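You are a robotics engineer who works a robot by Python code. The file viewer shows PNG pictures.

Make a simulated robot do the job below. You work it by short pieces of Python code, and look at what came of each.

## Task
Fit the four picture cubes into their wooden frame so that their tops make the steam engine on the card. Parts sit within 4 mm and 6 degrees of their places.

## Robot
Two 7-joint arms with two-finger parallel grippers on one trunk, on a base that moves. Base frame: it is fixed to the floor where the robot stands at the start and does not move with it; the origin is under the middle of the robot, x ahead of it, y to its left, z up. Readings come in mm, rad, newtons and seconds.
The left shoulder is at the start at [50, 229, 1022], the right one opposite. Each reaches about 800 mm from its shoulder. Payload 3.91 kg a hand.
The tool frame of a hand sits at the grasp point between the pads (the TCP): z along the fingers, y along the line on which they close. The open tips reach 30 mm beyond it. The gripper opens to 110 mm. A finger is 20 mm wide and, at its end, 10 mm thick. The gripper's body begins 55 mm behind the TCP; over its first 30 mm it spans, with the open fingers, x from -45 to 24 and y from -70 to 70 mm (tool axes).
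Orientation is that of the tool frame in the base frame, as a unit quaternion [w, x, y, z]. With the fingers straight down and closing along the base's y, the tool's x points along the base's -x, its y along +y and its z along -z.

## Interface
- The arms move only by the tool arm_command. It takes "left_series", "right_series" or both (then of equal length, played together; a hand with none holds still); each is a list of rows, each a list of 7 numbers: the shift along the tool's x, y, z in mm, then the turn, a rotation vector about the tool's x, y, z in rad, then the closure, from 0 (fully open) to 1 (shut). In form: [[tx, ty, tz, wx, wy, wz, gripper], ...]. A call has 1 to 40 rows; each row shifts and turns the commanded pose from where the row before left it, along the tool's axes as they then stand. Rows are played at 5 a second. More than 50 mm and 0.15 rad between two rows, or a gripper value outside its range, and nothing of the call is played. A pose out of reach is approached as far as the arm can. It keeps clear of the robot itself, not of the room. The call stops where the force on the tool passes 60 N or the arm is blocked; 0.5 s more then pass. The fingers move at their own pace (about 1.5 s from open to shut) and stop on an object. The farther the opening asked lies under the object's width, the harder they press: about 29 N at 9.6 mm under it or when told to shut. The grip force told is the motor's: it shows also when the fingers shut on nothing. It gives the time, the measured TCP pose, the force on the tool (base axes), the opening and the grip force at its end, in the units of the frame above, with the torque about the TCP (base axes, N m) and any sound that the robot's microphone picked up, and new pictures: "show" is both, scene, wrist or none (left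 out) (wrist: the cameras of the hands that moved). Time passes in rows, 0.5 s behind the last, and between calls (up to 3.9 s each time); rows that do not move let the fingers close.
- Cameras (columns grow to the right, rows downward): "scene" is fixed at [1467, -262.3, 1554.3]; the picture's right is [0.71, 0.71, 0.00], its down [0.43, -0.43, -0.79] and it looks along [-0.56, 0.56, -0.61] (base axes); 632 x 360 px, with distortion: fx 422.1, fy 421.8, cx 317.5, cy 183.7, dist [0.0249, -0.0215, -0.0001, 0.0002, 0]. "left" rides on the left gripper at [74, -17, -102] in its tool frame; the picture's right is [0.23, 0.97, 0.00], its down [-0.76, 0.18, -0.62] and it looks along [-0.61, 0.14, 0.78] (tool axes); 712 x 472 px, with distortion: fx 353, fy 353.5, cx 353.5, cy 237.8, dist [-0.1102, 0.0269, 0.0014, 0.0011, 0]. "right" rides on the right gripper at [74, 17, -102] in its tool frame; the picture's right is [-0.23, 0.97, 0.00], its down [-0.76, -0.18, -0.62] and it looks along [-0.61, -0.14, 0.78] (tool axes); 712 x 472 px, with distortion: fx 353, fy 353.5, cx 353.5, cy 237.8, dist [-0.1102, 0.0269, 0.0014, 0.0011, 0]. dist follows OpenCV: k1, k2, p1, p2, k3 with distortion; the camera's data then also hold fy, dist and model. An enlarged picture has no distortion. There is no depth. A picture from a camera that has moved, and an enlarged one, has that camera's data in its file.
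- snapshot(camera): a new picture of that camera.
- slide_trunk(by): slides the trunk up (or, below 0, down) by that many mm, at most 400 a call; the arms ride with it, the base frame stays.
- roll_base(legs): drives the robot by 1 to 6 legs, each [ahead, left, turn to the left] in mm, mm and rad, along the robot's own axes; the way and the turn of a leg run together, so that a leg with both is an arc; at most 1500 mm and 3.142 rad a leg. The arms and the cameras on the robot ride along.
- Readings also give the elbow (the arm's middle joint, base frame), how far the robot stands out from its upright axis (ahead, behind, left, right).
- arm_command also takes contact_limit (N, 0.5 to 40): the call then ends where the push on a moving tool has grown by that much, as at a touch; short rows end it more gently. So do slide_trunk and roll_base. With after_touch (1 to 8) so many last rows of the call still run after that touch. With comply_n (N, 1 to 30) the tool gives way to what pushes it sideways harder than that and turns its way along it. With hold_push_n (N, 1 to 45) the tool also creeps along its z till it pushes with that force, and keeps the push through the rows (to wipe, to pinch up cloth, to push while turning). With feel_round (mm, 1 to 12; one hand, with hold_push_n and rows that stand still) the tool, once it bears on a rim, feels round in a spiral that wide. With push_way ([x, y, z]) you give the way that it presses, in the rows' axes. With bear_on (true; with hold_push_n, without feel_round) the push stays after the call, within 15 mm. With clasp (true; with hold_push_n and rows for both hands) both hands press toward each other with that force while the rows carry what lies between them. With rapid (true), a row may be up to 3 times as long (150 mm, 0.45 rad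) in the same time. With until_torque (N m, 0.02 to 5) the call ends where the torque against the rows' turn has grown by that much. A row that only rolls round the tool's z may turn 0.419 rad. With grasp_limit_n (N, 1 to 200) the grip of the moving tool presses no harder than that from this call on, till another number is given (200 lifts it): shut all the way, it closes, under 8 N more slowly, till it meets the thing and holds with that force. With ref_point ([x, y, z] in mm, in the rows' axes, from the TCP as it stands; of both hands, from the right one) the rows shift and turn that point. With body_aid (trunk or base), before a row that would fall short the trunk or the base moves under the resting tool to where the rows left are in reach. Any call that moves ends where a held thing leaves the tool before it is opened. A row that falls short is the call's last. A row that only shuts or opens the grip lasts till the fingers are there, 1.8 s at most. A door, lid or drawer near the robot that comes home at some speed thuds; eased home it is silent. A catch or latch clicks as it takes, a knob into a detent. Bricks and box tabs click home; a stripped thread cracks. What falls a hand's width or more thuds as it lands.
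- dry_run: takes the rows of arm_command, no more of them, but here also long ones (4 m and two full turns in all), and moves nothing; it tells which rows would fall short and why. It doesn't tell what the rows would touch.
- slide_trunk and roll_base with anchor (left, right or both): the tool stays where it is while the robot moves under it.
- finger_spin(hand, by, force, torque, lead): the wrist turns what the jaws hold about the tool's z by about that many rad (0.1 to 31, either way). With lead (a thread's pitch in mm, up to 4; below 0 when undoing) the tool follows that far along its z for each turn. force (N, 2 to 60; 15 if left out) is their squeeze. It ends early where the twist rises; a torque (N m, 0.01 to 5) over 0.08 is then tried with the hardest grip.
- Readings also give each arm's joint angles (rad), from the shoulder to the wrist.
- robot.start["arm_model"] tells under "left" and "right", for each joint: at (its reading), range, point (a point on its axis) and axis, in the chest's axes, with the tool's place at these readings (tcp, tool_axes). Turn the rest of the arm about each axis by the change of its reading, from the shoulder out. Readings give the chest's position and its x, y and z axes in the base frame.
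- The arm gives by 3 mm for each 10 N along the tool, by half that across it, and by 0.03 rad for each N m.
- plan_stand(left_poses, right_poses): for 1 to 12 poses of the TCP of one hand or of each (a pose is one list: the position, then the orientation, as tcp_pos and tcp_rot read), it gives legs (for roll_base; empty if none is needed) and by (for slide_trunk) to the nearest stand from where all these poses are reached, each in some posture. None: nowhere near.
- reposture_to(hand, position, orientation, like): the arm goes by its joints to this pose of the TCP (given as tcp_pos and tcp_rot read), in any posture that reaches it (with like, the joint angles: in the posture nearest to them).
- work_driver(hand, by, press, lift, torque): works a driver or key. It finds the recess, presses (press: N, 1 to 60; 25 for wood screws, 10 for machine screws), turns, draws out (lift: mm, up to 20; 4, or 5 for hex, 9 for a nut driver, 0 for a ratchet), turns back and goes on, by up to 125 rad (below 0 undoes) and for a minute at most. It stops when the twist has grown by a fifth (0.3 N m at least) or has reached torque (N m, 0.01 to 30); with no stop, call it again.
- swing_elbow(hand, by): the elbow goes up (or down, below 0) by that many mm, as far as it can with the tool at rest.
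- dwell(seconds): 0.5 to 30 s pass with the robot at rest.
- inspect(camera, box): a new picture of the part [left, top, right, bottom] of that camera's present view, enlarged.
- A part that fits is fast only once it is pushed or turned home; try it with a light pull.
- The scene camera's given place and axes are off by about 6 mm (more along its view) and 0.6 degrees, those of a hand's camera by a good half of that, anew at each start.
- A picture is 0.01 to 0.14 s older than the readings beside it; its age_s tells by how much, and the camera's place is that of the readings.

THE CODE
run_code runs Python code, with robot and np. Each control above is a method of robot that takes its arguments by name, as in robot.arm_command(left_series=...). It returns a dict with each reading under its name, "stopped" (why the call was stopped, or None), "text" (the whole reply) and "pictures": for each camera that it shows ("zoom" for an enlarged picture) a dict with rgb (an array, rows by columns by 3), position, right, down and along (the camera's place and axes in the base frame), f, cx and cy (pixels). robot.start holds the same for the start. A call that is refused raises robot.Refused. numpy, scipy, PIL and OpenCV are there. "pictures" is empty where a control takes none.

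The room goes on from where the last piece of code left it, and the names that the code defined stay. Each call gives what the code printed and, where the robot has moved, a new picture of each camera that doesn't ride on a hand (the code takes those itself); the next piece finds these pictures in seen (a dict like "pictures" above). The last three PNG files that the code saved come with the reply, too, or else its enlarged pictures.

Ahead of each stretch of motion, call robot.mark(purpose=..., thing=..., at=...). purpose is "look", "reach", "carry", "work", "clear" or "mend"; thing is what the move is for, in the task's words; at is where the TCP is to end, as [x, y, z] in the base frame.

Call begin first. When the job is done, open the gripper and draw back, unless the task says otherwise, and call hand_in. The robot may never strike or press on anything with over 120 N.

Request:
begin()

```text
The code runs in /workdir/runs/start0.
t: 0.0
left_tcp_pos: [445.1, 348.1, 1088.0]
left_tcp_rot: [0.0, 0.001, 1.0, 0.001]
left_wrist_force: [-1.0, -0.2, 0.5]
left_ft_torque: [0.01, 0.02, 0.02]
left_gripper_width: 109.9
left_gripper_force: 0.1
left_joint angles: [-0.459, 2.358, 0.693, 1.433, 2.25, -1.721, 0.363]
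left_elbow: [162.8, 441.3, 1220.7]
right_tcp_pos: [351.9, -22.2, 1108.9]
right_tcp_rot: [0.0, 0.0, 1.0, 0.0]
right_wrist_force: [0.2, -0.2, 0.2]
right_ft_torque: [0.0, 0.01, 0.01]
right_gripper_width: 110.0
right_gripper_force: 0.1
right_joint angles: [2.028, 0.253, -1.201, 1.574, -1.077, 2.011, -1.621]
right_elbow: [320.4, -288.7, 1161.0]
trunk travel left (down, up): [-242.0, 261.0]
robot x, y, heading: [-0.4, 1.8, 0.002]
stands out: [491.0, 295.0, 510.0, 354.0]
chest position: [0.7, -0.8, 1022.4]
chest axes: [[1.0, 0.0, 0.0], [0.0, 1.0, 0.0], [0.0, 0.0, 1.0]]
at 0 s; pictures: scene
```

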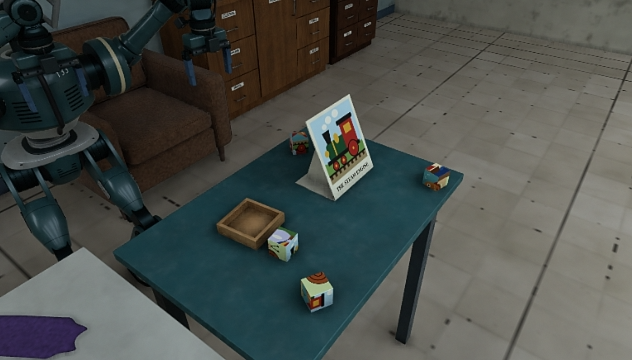

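```python
from PIL import Image
import cv2
print(robot.start.keys())
print(robot.start['pictures'].keys())
print({k:v for k,v in robot.start['pictures']['scene'].items() if k!='rgb'})
print(robot.start['arm_model'])
def sv(p,name):
    Image.fromarray(np.asarray(p['rgb']).astype(np.uint8)).save(name)
z1=robot.inspect(camera='scene',box=[270,85,400,205])
print(z1['text'])
sv(z1['pictures']['zoom'],'z1.png')
z2=robot.inspect(camera='scene',box=[205,185,345,325])
sv(z2['pictures']['zoom'],'z2.png')
z3=robot.inspect(camera='scene',box=[405,150,465,205])
sv(z3['pictures']['zoom'],'z3.png')
print({k:v for k,v in z3['pictures']['zoom'].items() if k!='rgb'}, z3['pictures']['zoom']['rgb'].shape)
```

```text
dict_keys(['stopped', 'text', 't', 'left_tcp_pos', 'left_tcp_rot', 'left_wrist_force', 'left_ft_torque', 'left_gripper_width', 'left_gripper_force', 'left_joint angles', 'left_elbow', 'right_tcp_pos', 'right_tcp_rot', 'right_wrist_force', 'right_ft_torque', 'right_gripper_width', 'right_gripper_force', 'right_joint angles', 'right_elbow', 'trunk travel left (down, up)', 'robot x, y, heading', 'stands out', 'chest position', 'chest axes', 'pictures', 'arm_model'])
dict_keys(['scene', 'right', 'left'])
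{'position': array([1467. , -262.3, 1554.3]), 'right': array([0.7056, 0.7086, 0.    ]), 'down': array([ 0.4309, -0.4291, -0.7939]), 'along': array([-0.5625,  0.5602, -0.6081]), 'f': 422.1, 'cx': 317.5, 'cy': 183.7, 'fy': 421.8, 'dist': array([ 0.0249, -0.0215, -0.0001,  0.0002,  0.    ]), 'model': 'radial', 'age_s': 0.04}
{'left': {'at': [-0.45867, 2.35811, 0.6929, 1.43257, 2.24903, -1.72159, 0.36338], 'range': [[-1.15192, 2.96706], [-0.40143, 2.56563], [-2.56563, 2.56563], [0.03491, 2.51327], [-2.86234, 2.86234], [-2.00713, 2.00713], [-3.00197, 3.00197]], 'point': [[50.0, 164.6, 0.0], [50.0, 229.0, 0.0], [79.2, 294.6, 59.1], [165.0, 438.7, 198.2], [257.5, 420.3, 225.1], [446.0, 348.6, 255.8], [446.1, 348.7, 200.8]], 'axis': [[0.0, -1.0, 0.0], [0.8967, 0.0, -0.4427], [-0.3137, -0.7057, -0.6353], [0.3324, 0.5451, -0.7697], [-0.9242, 0.351, -0.1505], [-0.355, -0.9349, -0.0003], [-0.0004, -0.0001, 1.0]], 'slides': [False, False, False, False, False, False, False], 'tcp': [446.1, 348.7, 65.8], 'tool_axes': [[-1.0, -0.0004, -0.0004], [-0.0004, 1.0, 0.0001], [0.0004, 0.0001, -1.0]]}, 'right': {'at': [2.0279, 0.25307, -1.20096, 1.57429, -1.07704, 2.00992, -1.62193], 'range': [[-1.15192, 2.96706], [-0.40143, 2.56563], [-2.56563, 2.56563], [0.03491, 2.51327], [-2.86234, 2.86234], [-2.00713, 2.00713], [-3.00197, 3.00197]], 'point': [[50.0, -164.6, 0.0], [50.0, -229.0, 0.0], [130.8, -252.3, 39.7], [320.3, -288.6, 141.0], [342.2, -206.8, 190.5], [351.8, -22.4, 277.4], [351.8, -22.4, 222.4]], 'axis': [[0.0, -1.0, 0.0], [0.4414, 0.0, -0.8973], [0.8687, -0.2504, 0.4274], [-0.4928, -0.3499, 0.7967], [0.0469, 0.9036, 0.4259], [-0.9987, 0.0519, 0.0], [0.0001, 0.0008, -1.0]], 'slides': [False, False, False, False, False, False, False], 'tcp': [351.8, -22.3, 87.4], 'tool_axes': [[-1.0, 0.0008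, -0.0001], [0.0008, 1.0, 0.0008], [0.0001, 0.0008, -1.0]]}}
2.98 times; it has an f, cx and cy of its own
{'position': array([1467. , -262.3, 1554.3]), 'right': array([0.7056, 0.7086, 0.    ]), 'down': array([ 0.4309, -0.4291, -0.7939]), 'along': array([-0.5625,  0.5602, -0.6081]), 'f': 2743.5, 'cx': -445.9, 'cy': 218.8, 'age_s': 0.04} (357, 632, 3)
at 0 s; pictures: z1.png, z2.png, z3.png
```

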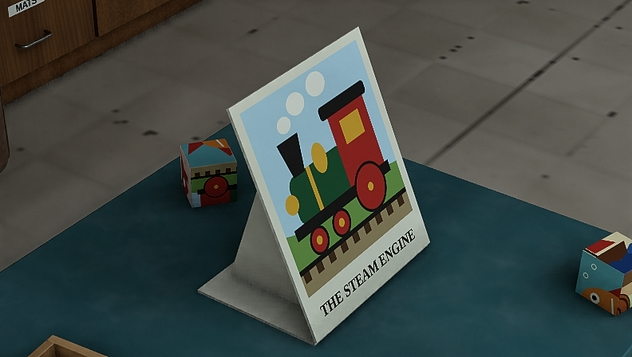

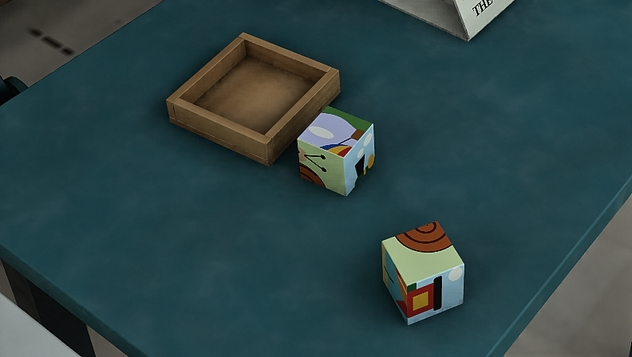

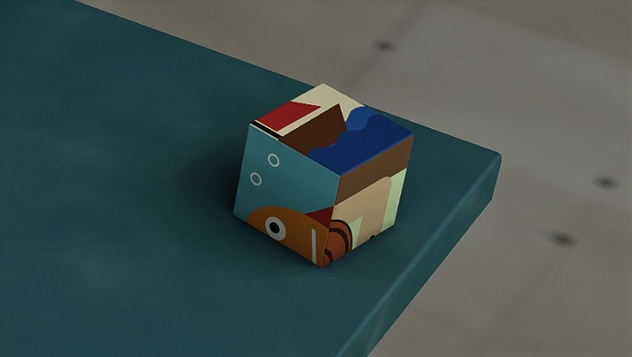

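```python
zA=robot.inspect(camera='scene',box=[270,120,330,165]); sv(zA['pictures']['zoom'],'zA.png')
zB=robot.inspect(camera='scene',box=[255,220,315,270]); sv(zB['pictures']['zoom'],'zB.png')
zC=robot.inspect(camera='scene',box=[285,266,345,318]); sv(zC['pictures']['zoom'],'zC.png')
zD=z3
```

```text
at 0 s; pictures: zA.png, zB.png, zC.png
```

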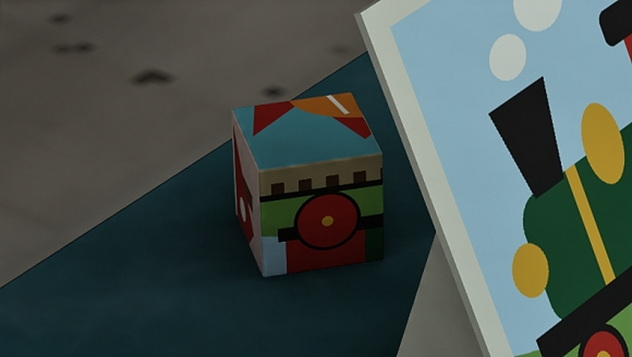

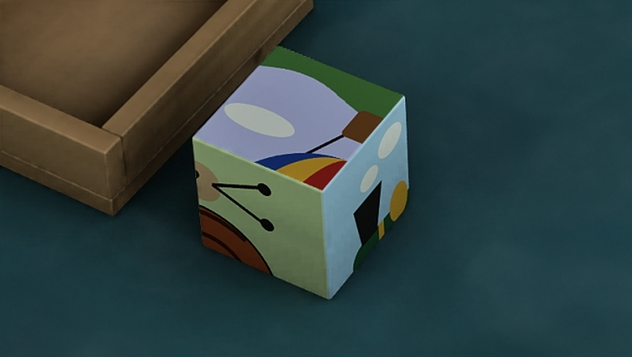

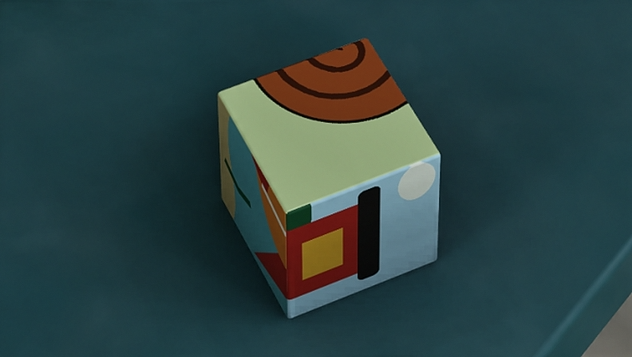

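```python
sv(robot.start['pictures']['left'],'l.png'); sv(robot.start['pictures']['right'],'r.png')
zF=robot.inspect(camera='scene',box=[210,190,295,255]); sv(zF['pictures']['zoom'],'zF.png')
for c in ['left','right']:
    print({k:v for k,v in robot.start['pictures'][c].items() if k!='rgb'})
```

```text
{'position': array([ 370.8,  330.6, 1189.4]), 'right': array([-0.2276,  0.9737,  0.0018]), 'down': array([0.761 , 0.1766, 0.6243]), 'along': array([ 0.6076,  0.1435, -0.7812]), 'f': 353.0, 'cx': 353.5, 'cy': 237.8, 'fy': 353.5, 'dist': array([-0.1102,  0.0269,  0.0014,  0.0011,  0.    ]), 'model': 'radial', 'age_s': 0.036}
{'position': array([ 279. ,   -5.6, 1211.1]), 'right': array([0.2274, 0.9738, 0.0012]), 'down': array([ 0.7616, -0.1786,  0.623 ]), 'along': array([ 0.6068, -0.1408, -0.7822]), 'f': 353.0, 'cx': 353.5, 'cy': 237.8, 'fy': 353.5, 'dist': array([-0.1102,  0.0269,  0.0014,  0.0011,  0.    ]), 'model': 'radial', 'age_s': 0.041}
at 0 s; pictures: l.png, r.png, zF.png
```

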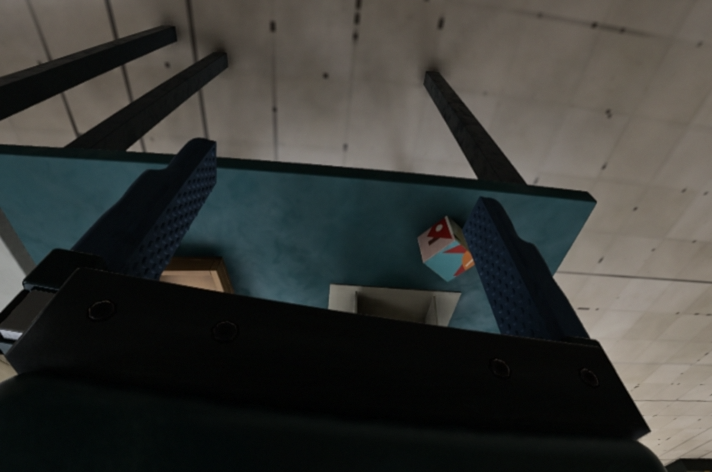

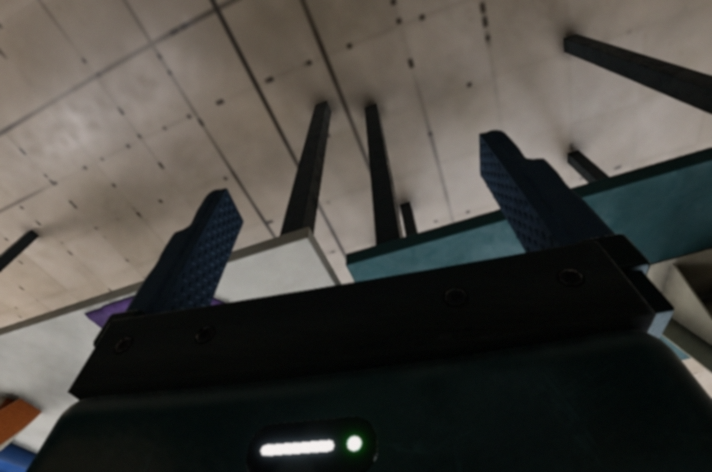

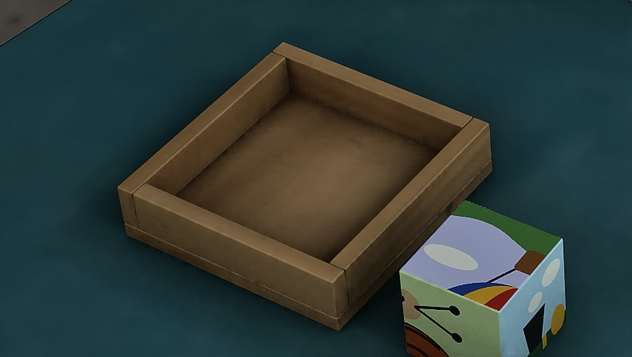

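```python
zLA=robot.inspect(camera='left',box=[395,200,505,295]); sv(zLA['pictures']['zoom'],'zLA.png')
zLF=robot.inspect(camera='left',box=[140,235,260,315]); sv(zLF['pictures']['zoom'],'zLF.png')
zRT=robot.inspect(camera='right',box=[290,210,410,290]); sv(zRT['pictures']['zoom'],'zRT.png')
for z in (zLA,zLF,zRT): print({k:v for k,v in z['pictures']['zoom'].items() if k!='rgb'}, z['pictures']['zoom']['rgb'].shape)
```

```text
{'position': array([ 370.8,  330.6, 1189.4]), 'right': array([-0.2276,  0.9737,  0.0018]), 'down': array([0.761 , 0.1766, 0.6243]), 'along': array([ 0.6076,  0.1435, -0.7812]), 'f': 1729.5, 'cx': -125.0, 'cy': 189.3, 'age_s': 0.036} (475, 712, 3)
{'position': array([ 370.8,  330.6, 1189.4]), 'right': array([-0.2276,  0.9737,  0.0018]), 'down': array([0.761 , 0.1766, 0.6243]), 'along': array([ 0.6076,  0.1435, -0.7812]), 'f': 1942.0, 'cx': 1230.8, 'cy': 24.3, 'age_s': 0.036} (475, 712, 3)
{'position': array([ 279. ,   -5.6, 1211.1]), 'right': array([0.2274, 0.9738, 0.0012]), 'down': array([ 0.7616, -0.1786,  0.623 ]), 'along': array([ 0.6068, -0.1408, -0.7822]), 'f': 2083.2, 'cx': 376.9, 'cy': 165.0, 'age_s': 0.041} (475, 712, 3)
at 0 s; pictures: zLA.png, zLF.png, zRT.png
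```

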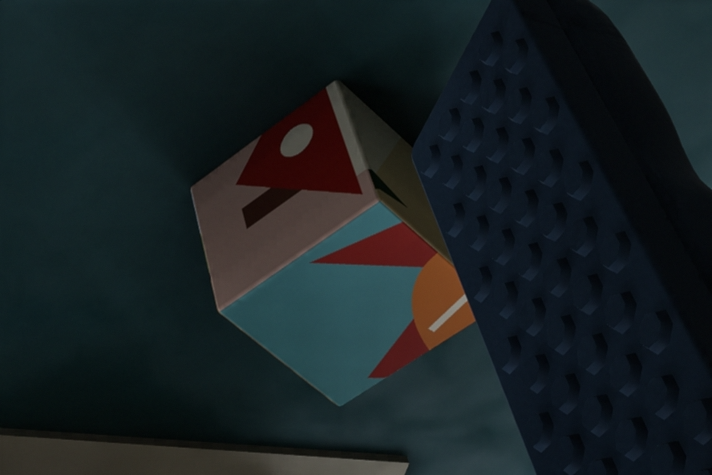

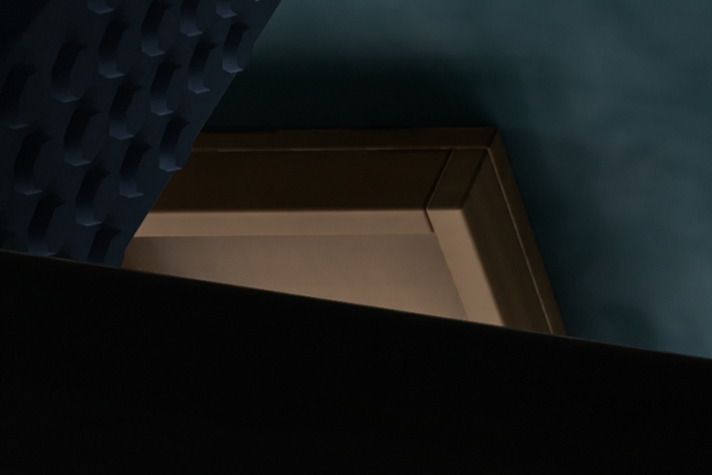

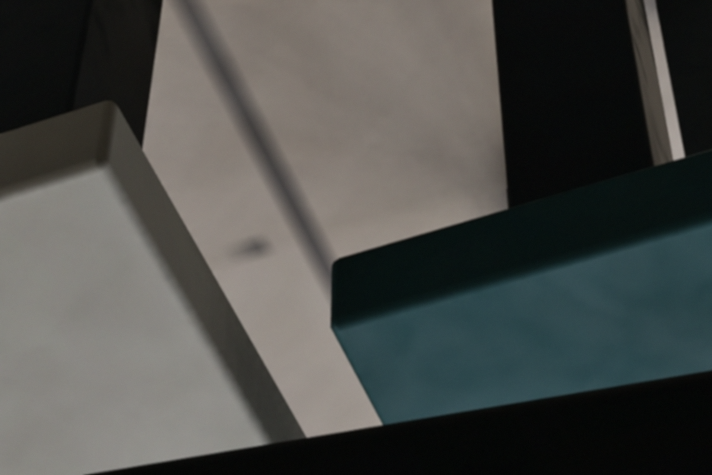

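```python
from scipy.optimize import least_squares
from scipy.spatial.transform import Rotation as Rot
def P(z): 
    return z['pictures']['zoom'] if 'pictures' in z else z
def ray(p,u,v):
    p=P(p)
    fy=p.get('fy',p['f'])
    if 'dist' in p:
        K=np.array([[p['f'],0,p['cx']],[0,fy,p['cy']],[0,0,1]])
        xy=cv2.undistortPoints(np.array([[[u,v]]],float),K,np.array(p['dist'],float))[0,0]
    else: xy=[(u-p['cx'])/p['f'],(v-p['cy'])/fy]
    d=np.array(p['along'])+xy[0]*np.array(p['right'])+xy[1]*np.array(p['down'])
    return np.array(p['position'],float),d/np.linalg.norm(d)
def proj(p,X):
    p=P(p); X=np.atleast_2d(np.array(X,float))-np.array(p['position'])
    z=X@p['along']; x=X@p['right']/z; y=X@p['down']/z
    if 'dist' in p:
        k1,k2,p1,p2,k3=p['dist']; r2=x*x+y*y; s=1+k1*r2+k2*r2**2+k3*r2**3
        x,y=x*s+2*p1*x*y+p2*(r2+2*x*x), y*s+p1*(r2+2*y*y)+2*p2*x*y
    return np.stack([p['f']*x+p['cx'],p.get('fy',p['f'])*y+p['cy']],1)
def tri(obs):
    A=np.zeros((3,3));b=np.zeros(3);rs=[]
    for p,u,v in obs:
        o,d=ray(p,u,v);M=np.eye(3)-np.outer(d,d);A+=M;b+=M@o;rs.append((o,M))
    X=np.linalg.solve(A,b)
    return X,[np.linalg.norm(M@(X-o)) for o,M in rs]
def onz(p,u,v,z):
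    o,d=ray(p,u,v);return o+d*(z-o[2])/d[2]
np.set_printoptions(precision=2,suppress=True,linewidth=150)
for a,b in [((260,170),(219,311)),((232,110),(378,200)),((383,154),(339,406)),((264,277),(191,188)),((236,213),(334,80))]:
    print(tri([(zA,*a),(zLA,*b)]))
print(tri([(zF,283,41),(zLF,463,209)]))
S0=robot.start['pictures']['scene']
print(tri([(S0,113.5,252),(zRT,332,328)]))
```

```text
(array([629.93, 472.67, 873.01]), [np.float64(7.565417415343876), np.float64(7.565417415343831)])
(array([588.15, 495.89, 873.07]), [np.float64(8.064912916482594), np.float64(8.06491291648246)])
(array([654.3 , 514.49, 873.03]), [np.float64(7.336151839072737), np.float64(7.336151839072698)])
(array([630.48, 472.77, 823.61]), [np.float64(7.998772013978773), np.float64(7.998772013978782)])
(array([588.28, 495.84, 824.39]), [np.float64(8.141593282550371), np.float64(8.141593282550431)])
(array([727.98, 219.21, 850.3 ]), [np.float64(7.057210974991658), np.float64(7.057210974991722)])
(array([ 633.95, -106.03,  816.37]), [np.float64(5.923311996521135), np.float64(5.923311996521118)])
at 0 s; pictures: none, as the robot has not moved
```

```python
def Rz(a): return Rot.from_euler('z',a).as_matrix()
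ZT=822
print('A',[onz(zA,*p,ZT+49) for p in [(232,110),(352,93),(383,154),(260,170)]],[onz(zA,*p,ZT) for p in [(264,277),(384,259),(236,213)]])
print('B',[onz(zB,*p,ZT+49) for p in [(192,138),(278,45),(405,95),(323,193)]],[onz(zB,*p,ZT) for p in [(203,246),(330,300),(409,197)]])
print('C',[onz(zC,*p,ZT+49) for p in [(218,92),(367,37),(441,153),(286,212)]],[onz(zC,*p,ZT) for p in [(222,199),(289,319),(437,260)]])
print('D',[onz(zD,*p,ZT+49) for p in [(250,123),(323,83),(415,134),(340,176)]],[onz(zD,*p,ZT) for p in [(233,214),(323,268),(395,224)]])
print('F',[onz(zF,*p,ZT+30) for p in [(283,41),(490,123),(335,283),(117,187)]],[onz(zF,*p,ZT) for p in [(126,235),(338,331),(492,172)]])
print('table',[onz(S0,*p,ZT) for p in [(113.5,252),(463,172),(320,359),(255,359)]])
print('card',[onz(z1,*p,ZT) for p in [(197,291),(315,345),(430,243)]])
zH=robot.inspect(camera='scene',box=[160,10,260,95]); sv(P(zH),'zH.png')
zK=robot.inspect(camera='scene',box=[290,90,385,203]); sv(P(zK),'zK.png')
zR=robot.inspect(camera='scene',box=[0,40,120,140]); sv(P(zR),'zR.png')
```

```text
A [array([589.8 , 486.68, 871.  ]), array([613.78, 529.5 , 871.  ]), array([656.  , 506.05, 871.  ]), array([630.99, 464.26, 871.  ])] [array([631.36, 463.72, 822.  ]), array([655.46, 506.24, 822.  ]), array([588.63, 487.25, 822.  ])]
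B [array([902.3 , 140.41, 871.  ]), array([889.02, 187.88, 871.  ]), array([935.72, 201.56, 871.  ]), array([949.68, 153.95, 871.  ])] [array([902.77, 140.14, 822.  ]), array([949.63, 154.03, 822.  ]), array([934.17, 202.88, 822.  ])]
C [array([1039.69,  114.93,  871.  ]), array([1056.14,  161.51,  871.  ]), array([1102.14,  145.62,  871.  ]), array([1085.27,   98.93,  871.  ])] [array([1040.48,  114.26,  822.  ]), array([1086.24,   98.56,  822.  ]), array([1102.74,  144.84,  822.  ])]
D [array([997.75, 626.5 , 871.  ]), array([1003.21,  674.75,  871.  ]), array([1052.02,  669.54,  871.  ]), array([1045.93,  620.77,  871.  ])] [array([997.9 , 626.41, 822.  ]), array([1046.9 ,  621.51,  822.  ]), array([1052.07,  670.58,  822.  ])]
F [array([728.06, 210.97, 852.  ]), array([842.34, 241.89, 852.  ]), array([872.99, 127.98, 852.  ]), array([758.05,  96.59, 852.  ])] [array([757.29,  96.73, 822.  ]), array([871.31, 127.59, 822.  ]), array([842.22, 241.32, 822.  ])]
table [array([ 638.78, -112.91,  822.  ]), array([1052.36,  756.69,  822.  ]), array([1170.05,   39.92,  822.  ]), array([1085.37,  -44.98,  822.  ])]
card [array([741.04, 370.03, 822.  ]), array([876.53, 391.32, 822.  ]), array([848.12, 590.98, 822.  ])]
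at 0 s; pictures: zH.png, zK.png, zR.png
```

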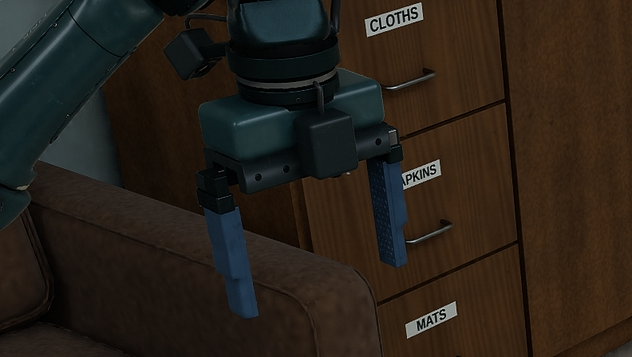

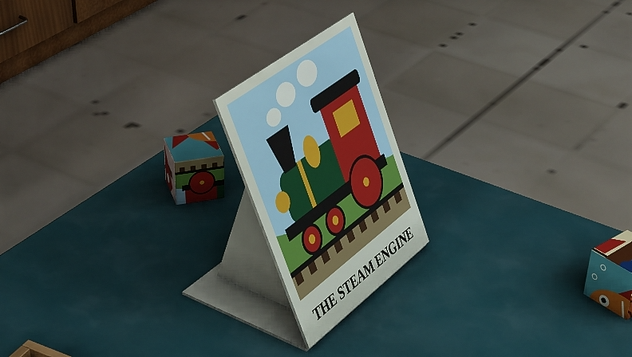

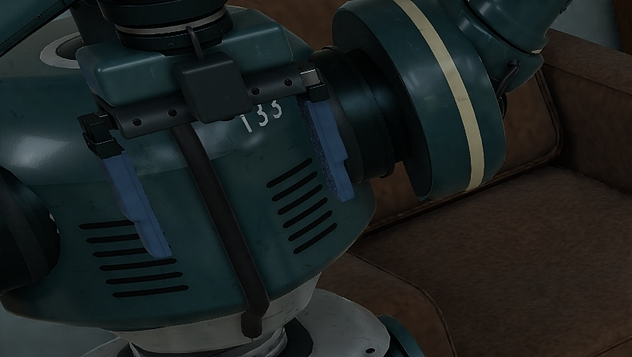

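```python
def q2R(q): return Rot.from_quat([q[1],q[2],q[3],q[0]]).as_matrix()
def R2q(R):
    q=Rot.from_matrix(R).as_quat(); return [q[3],q[0],q[1],q[2]]
def pose(r,h): return np.array(r[h+'_tcp_pos'],float),q2R(r[h+'_tcp_rot'])
def tips(r,h):
    p,R=pose(r,h);w=r[h+'_gripper_width']/2
    return np.array([p+R@np.array([x,s*(w+t),30]) for s in(-1,1) for x,t in((-10,0),(10,0),(10,10),(-10,10))])
def bright(img,g=0.6): return (255*(np.asarray(img)/255.)**g).astype(np.uint8)
def overlay(p,polys,name,g=0.7,scale=1,col=(255,255,0)):
    p=P(p);img=bright(p['rgb'],g).copy()
    if scale!=1: img=cv2.resize(img,None,fx=scale,fy=scale,interpolation=cv2.INTER_CUBIC)
    for pl in polys:
        uv=(proj(p,pl)+0.5)*scale-0.5
        cv2.polylines(img,[np.round(uv*16).astype(np.int32)],len(pl)>2,col,1,cv2.LINE_AA,4)
    Image.fromarray(img).save(name)
st=robot.start
zH2=robot.inspect(camera='scene',box=[175,52,240,92])
zR2=robot.inspect(camera='scene',box=[10,80,85,120])
t=tips(st,'left');overlay(zH2,[t[:4],t[4:]],'o1.png',scale=2);print(proj(zH2,t)*2)
t=tips(st,'right');overlay(zR2,[t[:4],t[4:]],'o2.png',scale=2);print(proj(zR2,t)*2)
t=tips(st,'left');overlay(st['pictures']['left'],[t[:4],t[4:]],'o3.png',scale=2);print(proj(st['pictures']['left'],t)*2)
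```

```text
[[ 547.04  560.67]
 [ 477.21  522.92]
 [ 422.09  541.67]
 [ 491.73  579.78]
 [1122.2   361.95]
 [1050.62  327.83]
 [1100.02  311.02]
 [1171.73  344.84]]
[[ 604.17  512.07]
 [ 555.7   465.55]
 [ 480.31  488.58]
 [ 528.2   535.61]
 [1387.6   269.21]
 [1333.78  227.84]
 [1400.16  207.56]
 [1454.39  248.5 ]]
[[ 446.84  360.72]
 [ 448.64  274.43]
 [ 398.62  264.78]
 [ 400.54  352.01]
 [ 924.69  454.7 ]
 [ 961.72  383.61]
 [1002.13  393.  ]
 [ 962.92  462.55]]
at 0 s; pictures: o1.png, o2.png, o3.png
```

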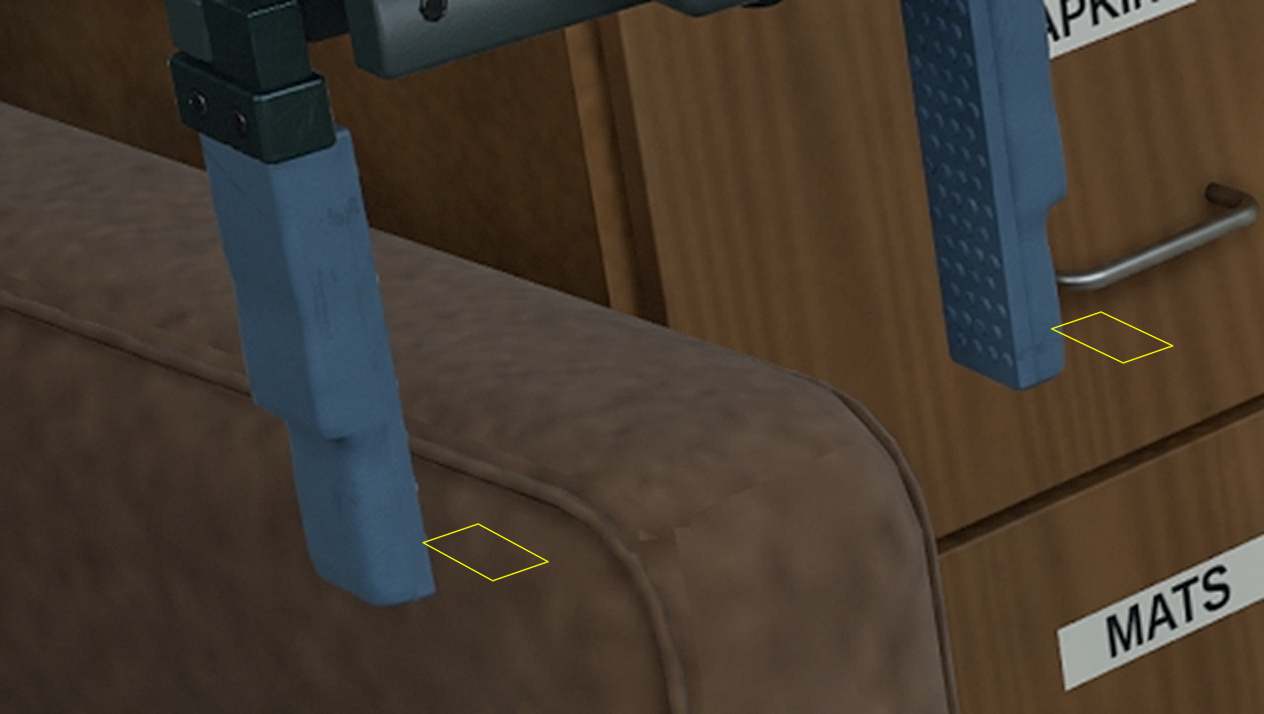

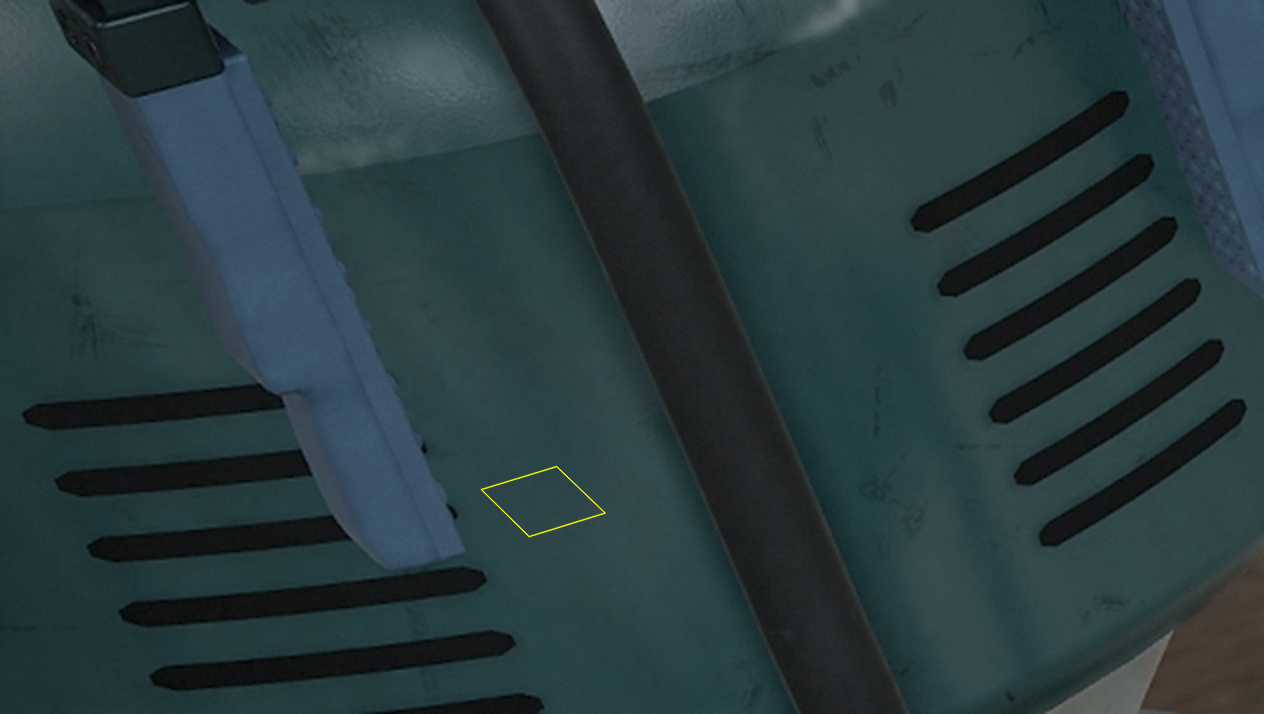

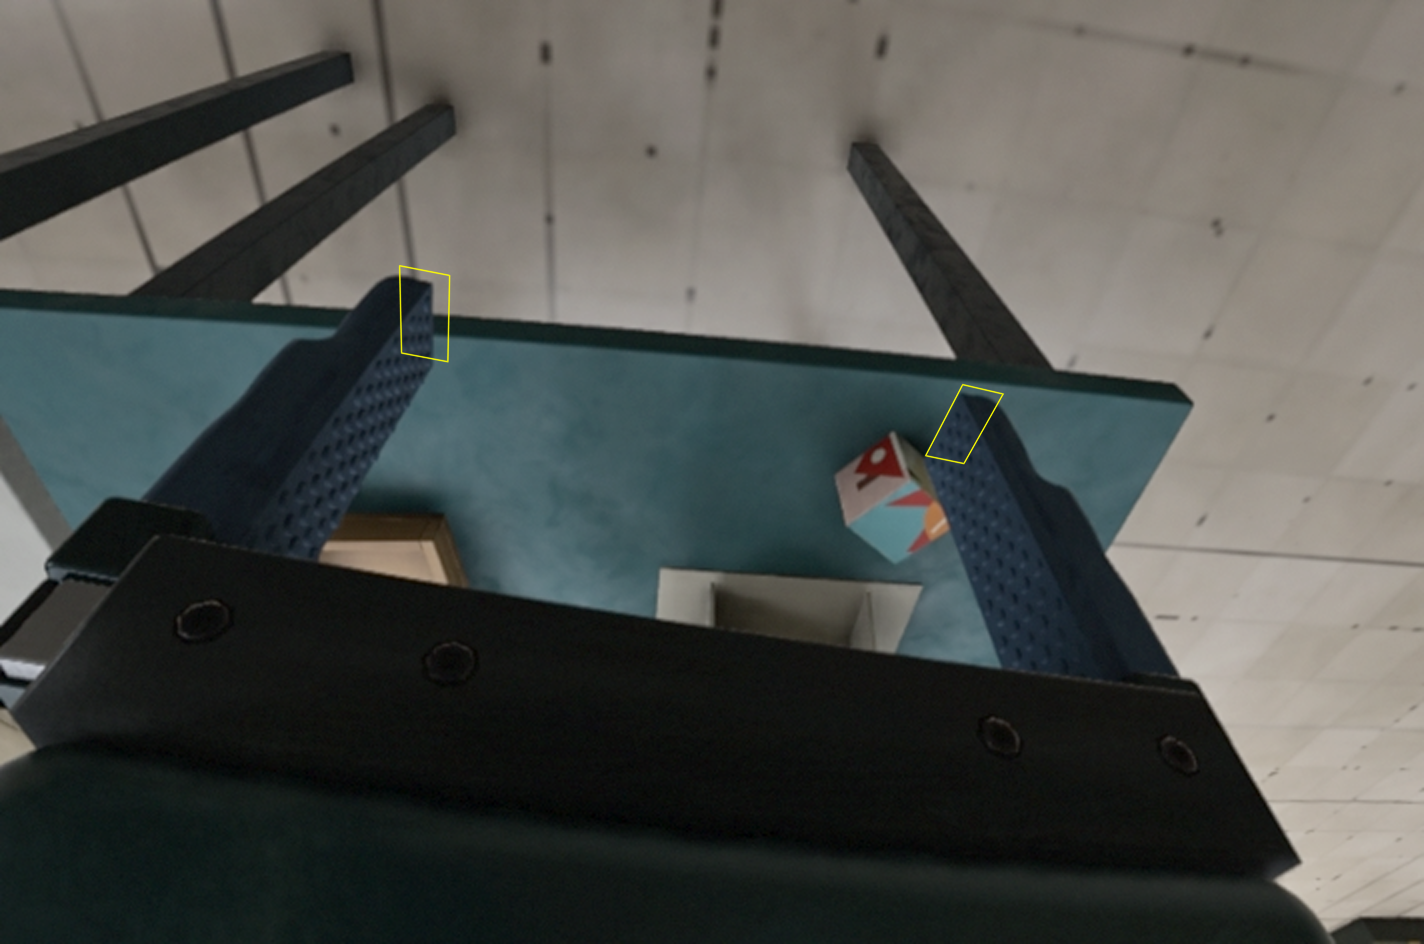

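```python
def show(p,name,g=0.7,scale=2): overlay(p,[],name,g,scale)
zBase=robot.inspect(camera='scene',box=[0,100,200,290]); show(zBase,'o1.png',0.55)
t=tips(st,'right');overlay(st['pictures']['right'],[t[:4],t[4:]],'o2.png',scale=2);print(proj(st['pictures']['right'],t)*2)
grid=[np.array([[x,y,0] for y in np.linspace(0,3000,2)]) for x in range(-500,1600,500)]+[np.array([[x,y,0] for x in np.linspace(-500,1500,2)]) for y in range(0,3001,500)]
overlay(S0,grid,'o3.png',scale=2)
for n,uv in dict(chairfoot=(222,160),cab=(232,118),cab2=(330,66),leg=(402,341),br=(631,359),wheel=(150,225)).items(): print(n,onz(S0,*uv,0))
for pos in [(1071,130,860),(1025,648,860),(919,171,860),(800,169,880)]:
    for h in ('left','right'):
        r=robot.plan_stand(**{h+'_poses':[list(pos)+[0,0,1,0]]}); print(pos,h,r['text'])
```

```text
[[ 489.62  448.23]
 [ 452.94  376.52]
 [ 412.56  386.  ]
 [ 451.4   456.14]
 [ 969.33  353.67]
 [ 967.86  266.57]
 [1018.19  256.88]
 [1015.91  344.94]]
chairfoot [-590.88  907.51    0.  ]
cab [-1009.72  1288.72     0.  ]
cab2 [-1190.48  2551.73     0.  ]
leg [1016.58  670.66    0.  ]
br [1692.33 1241.83    0.  ]
wheel [-345.62  277.38    0.  ]
(1071, 130, 860) left legs: [[375.0, 150.0, 0.0], [0.0, 0.0, -1.047]]
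by: 0.0
(1071, 130, 860) right legs: [[375.0, 150.0, 0.0], [0.0, 0.0, 1.047]]
by: 0.0
(1025, 648, 860) left legs: [[375.0, 300.0, 0.0], [0.0, 0.0, -0.524]]
by: 0.0
(1025, 648, 860) right legs: [[525.0, 975.0, 0.0]]
by: 0.0
(919, 171, 860) left legs: [[375.0, 150.0, 0.0], [0.0, 0.0, -0.262]]
by: 0.0
(919, 171, 860) right legs: [[375.0, 225.0, 0.0], [0.0, 0.0, 0.262]]
by: 0.0
(800, 169, 880) left legs: [[300.0, 0.0, 0.0]]
by: 0.0
(800, 169, 880) right legs: [[300.0, 225.0, 0.0]]
by: 0.0
at 0 s; pictures: scene, o1.png, o2.png, o3.png
```

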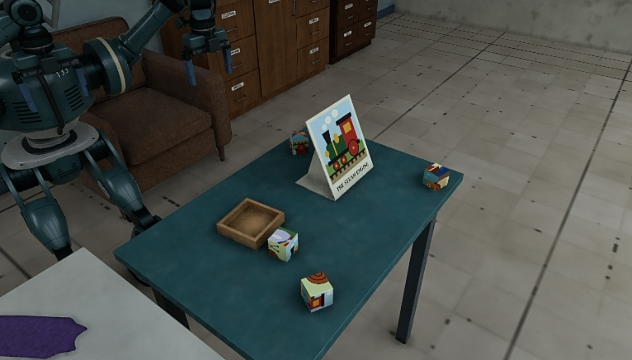

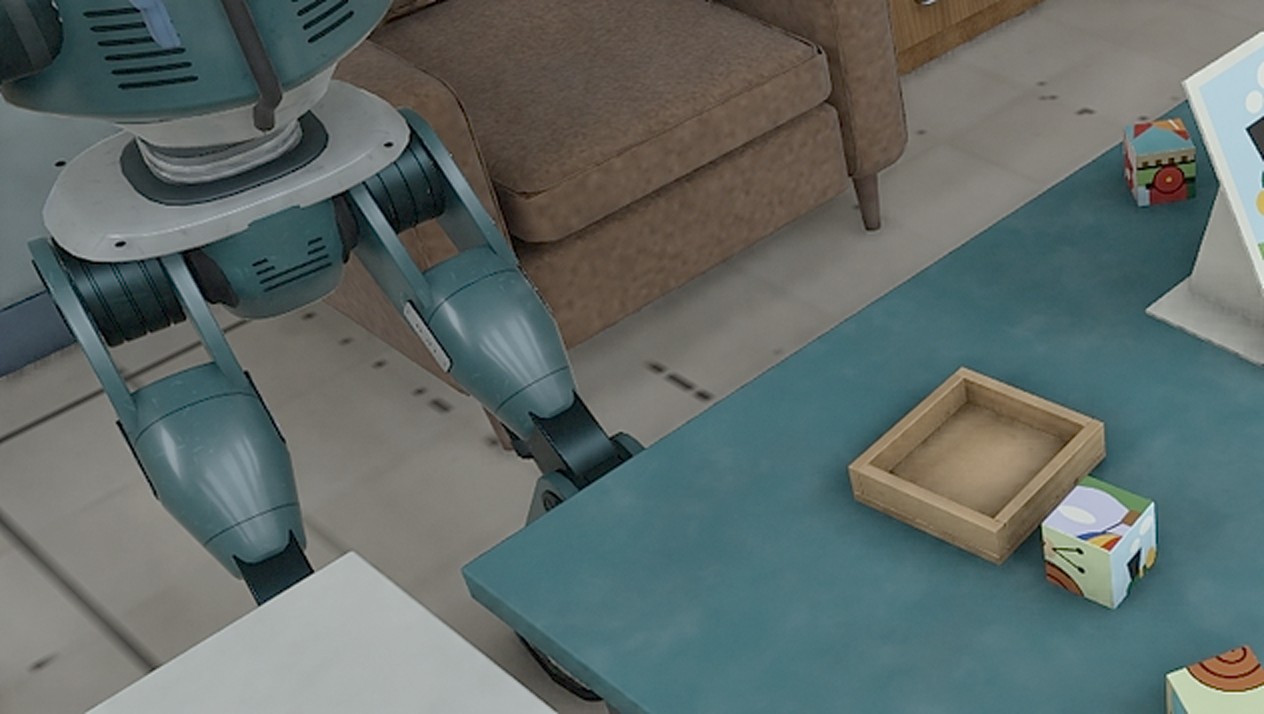

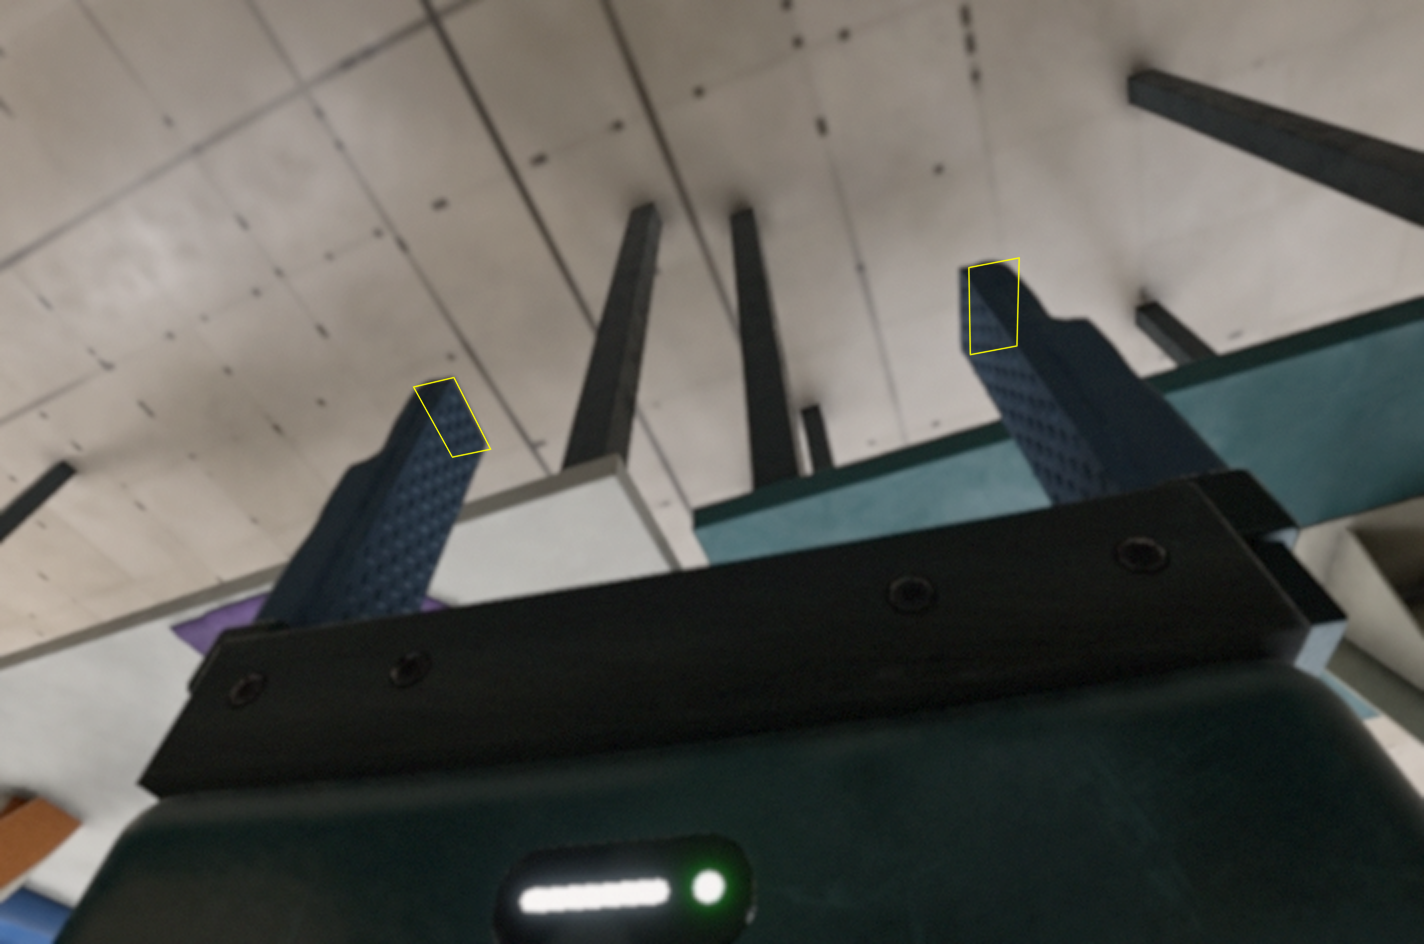

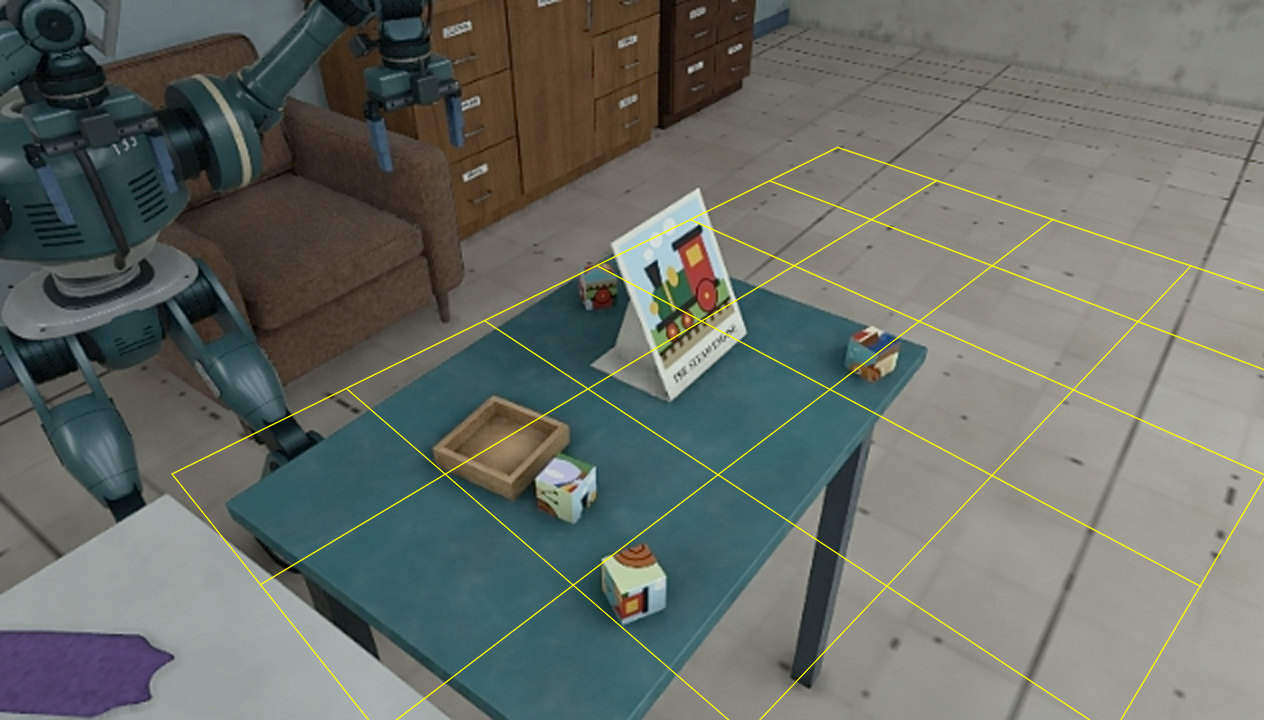

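```python
zs={}
zs['l0']=robot.inspect(camera='left',box=[160,120,280,200])
zs['l1']=robot.inspect(camera='left',box=[420,175,540,255])
zs['r0']=robot.inspect(camera='right',box=[170,170,290,250])
zs['r1']=robot.inspect(camera='right',box=[430,115,550,195])
def gridimg(p,g=0.5,step=50):
    img=bright(P(p)['rgb'],g).copy()
    return img
Image.fromarray(np.hstack([gridimg(zs['l0']),gridimg(zs['l1'])])).save('o1.png')
Image.fromarray(np.hstack([gridimg(zs['r0']),gridimg(zs['r1'])])).save('o2.png')
for k in zs: print(k,P(zs[k])['rgb'].shape,proj(zs[k],tips(st,'left' if k[0]=='l' else 'right')[[0,1] if k[1]=='0' else [4,5]]))
zs['lc']=robot.inspect(camera='left',box=[315,255,475,335]); show(zs['lc'],'o3.png',0.6,1)
```

```text
l0 (475, 712, 3) [[388.52 360.14]
 [388.89 114.3 ]]
l1 (475, 712, 3) [[243.97 311.44]
 [353.81 107.07]]
r0 (475, 712, 3) [[451.86 322.22]
 [342.74 116.42]]
r1 (475, 712, 3) [[312.51 368.95]
 [313.11 120.04]]
at 0 s; pictures: o1.png, o2.png, o3.png
```

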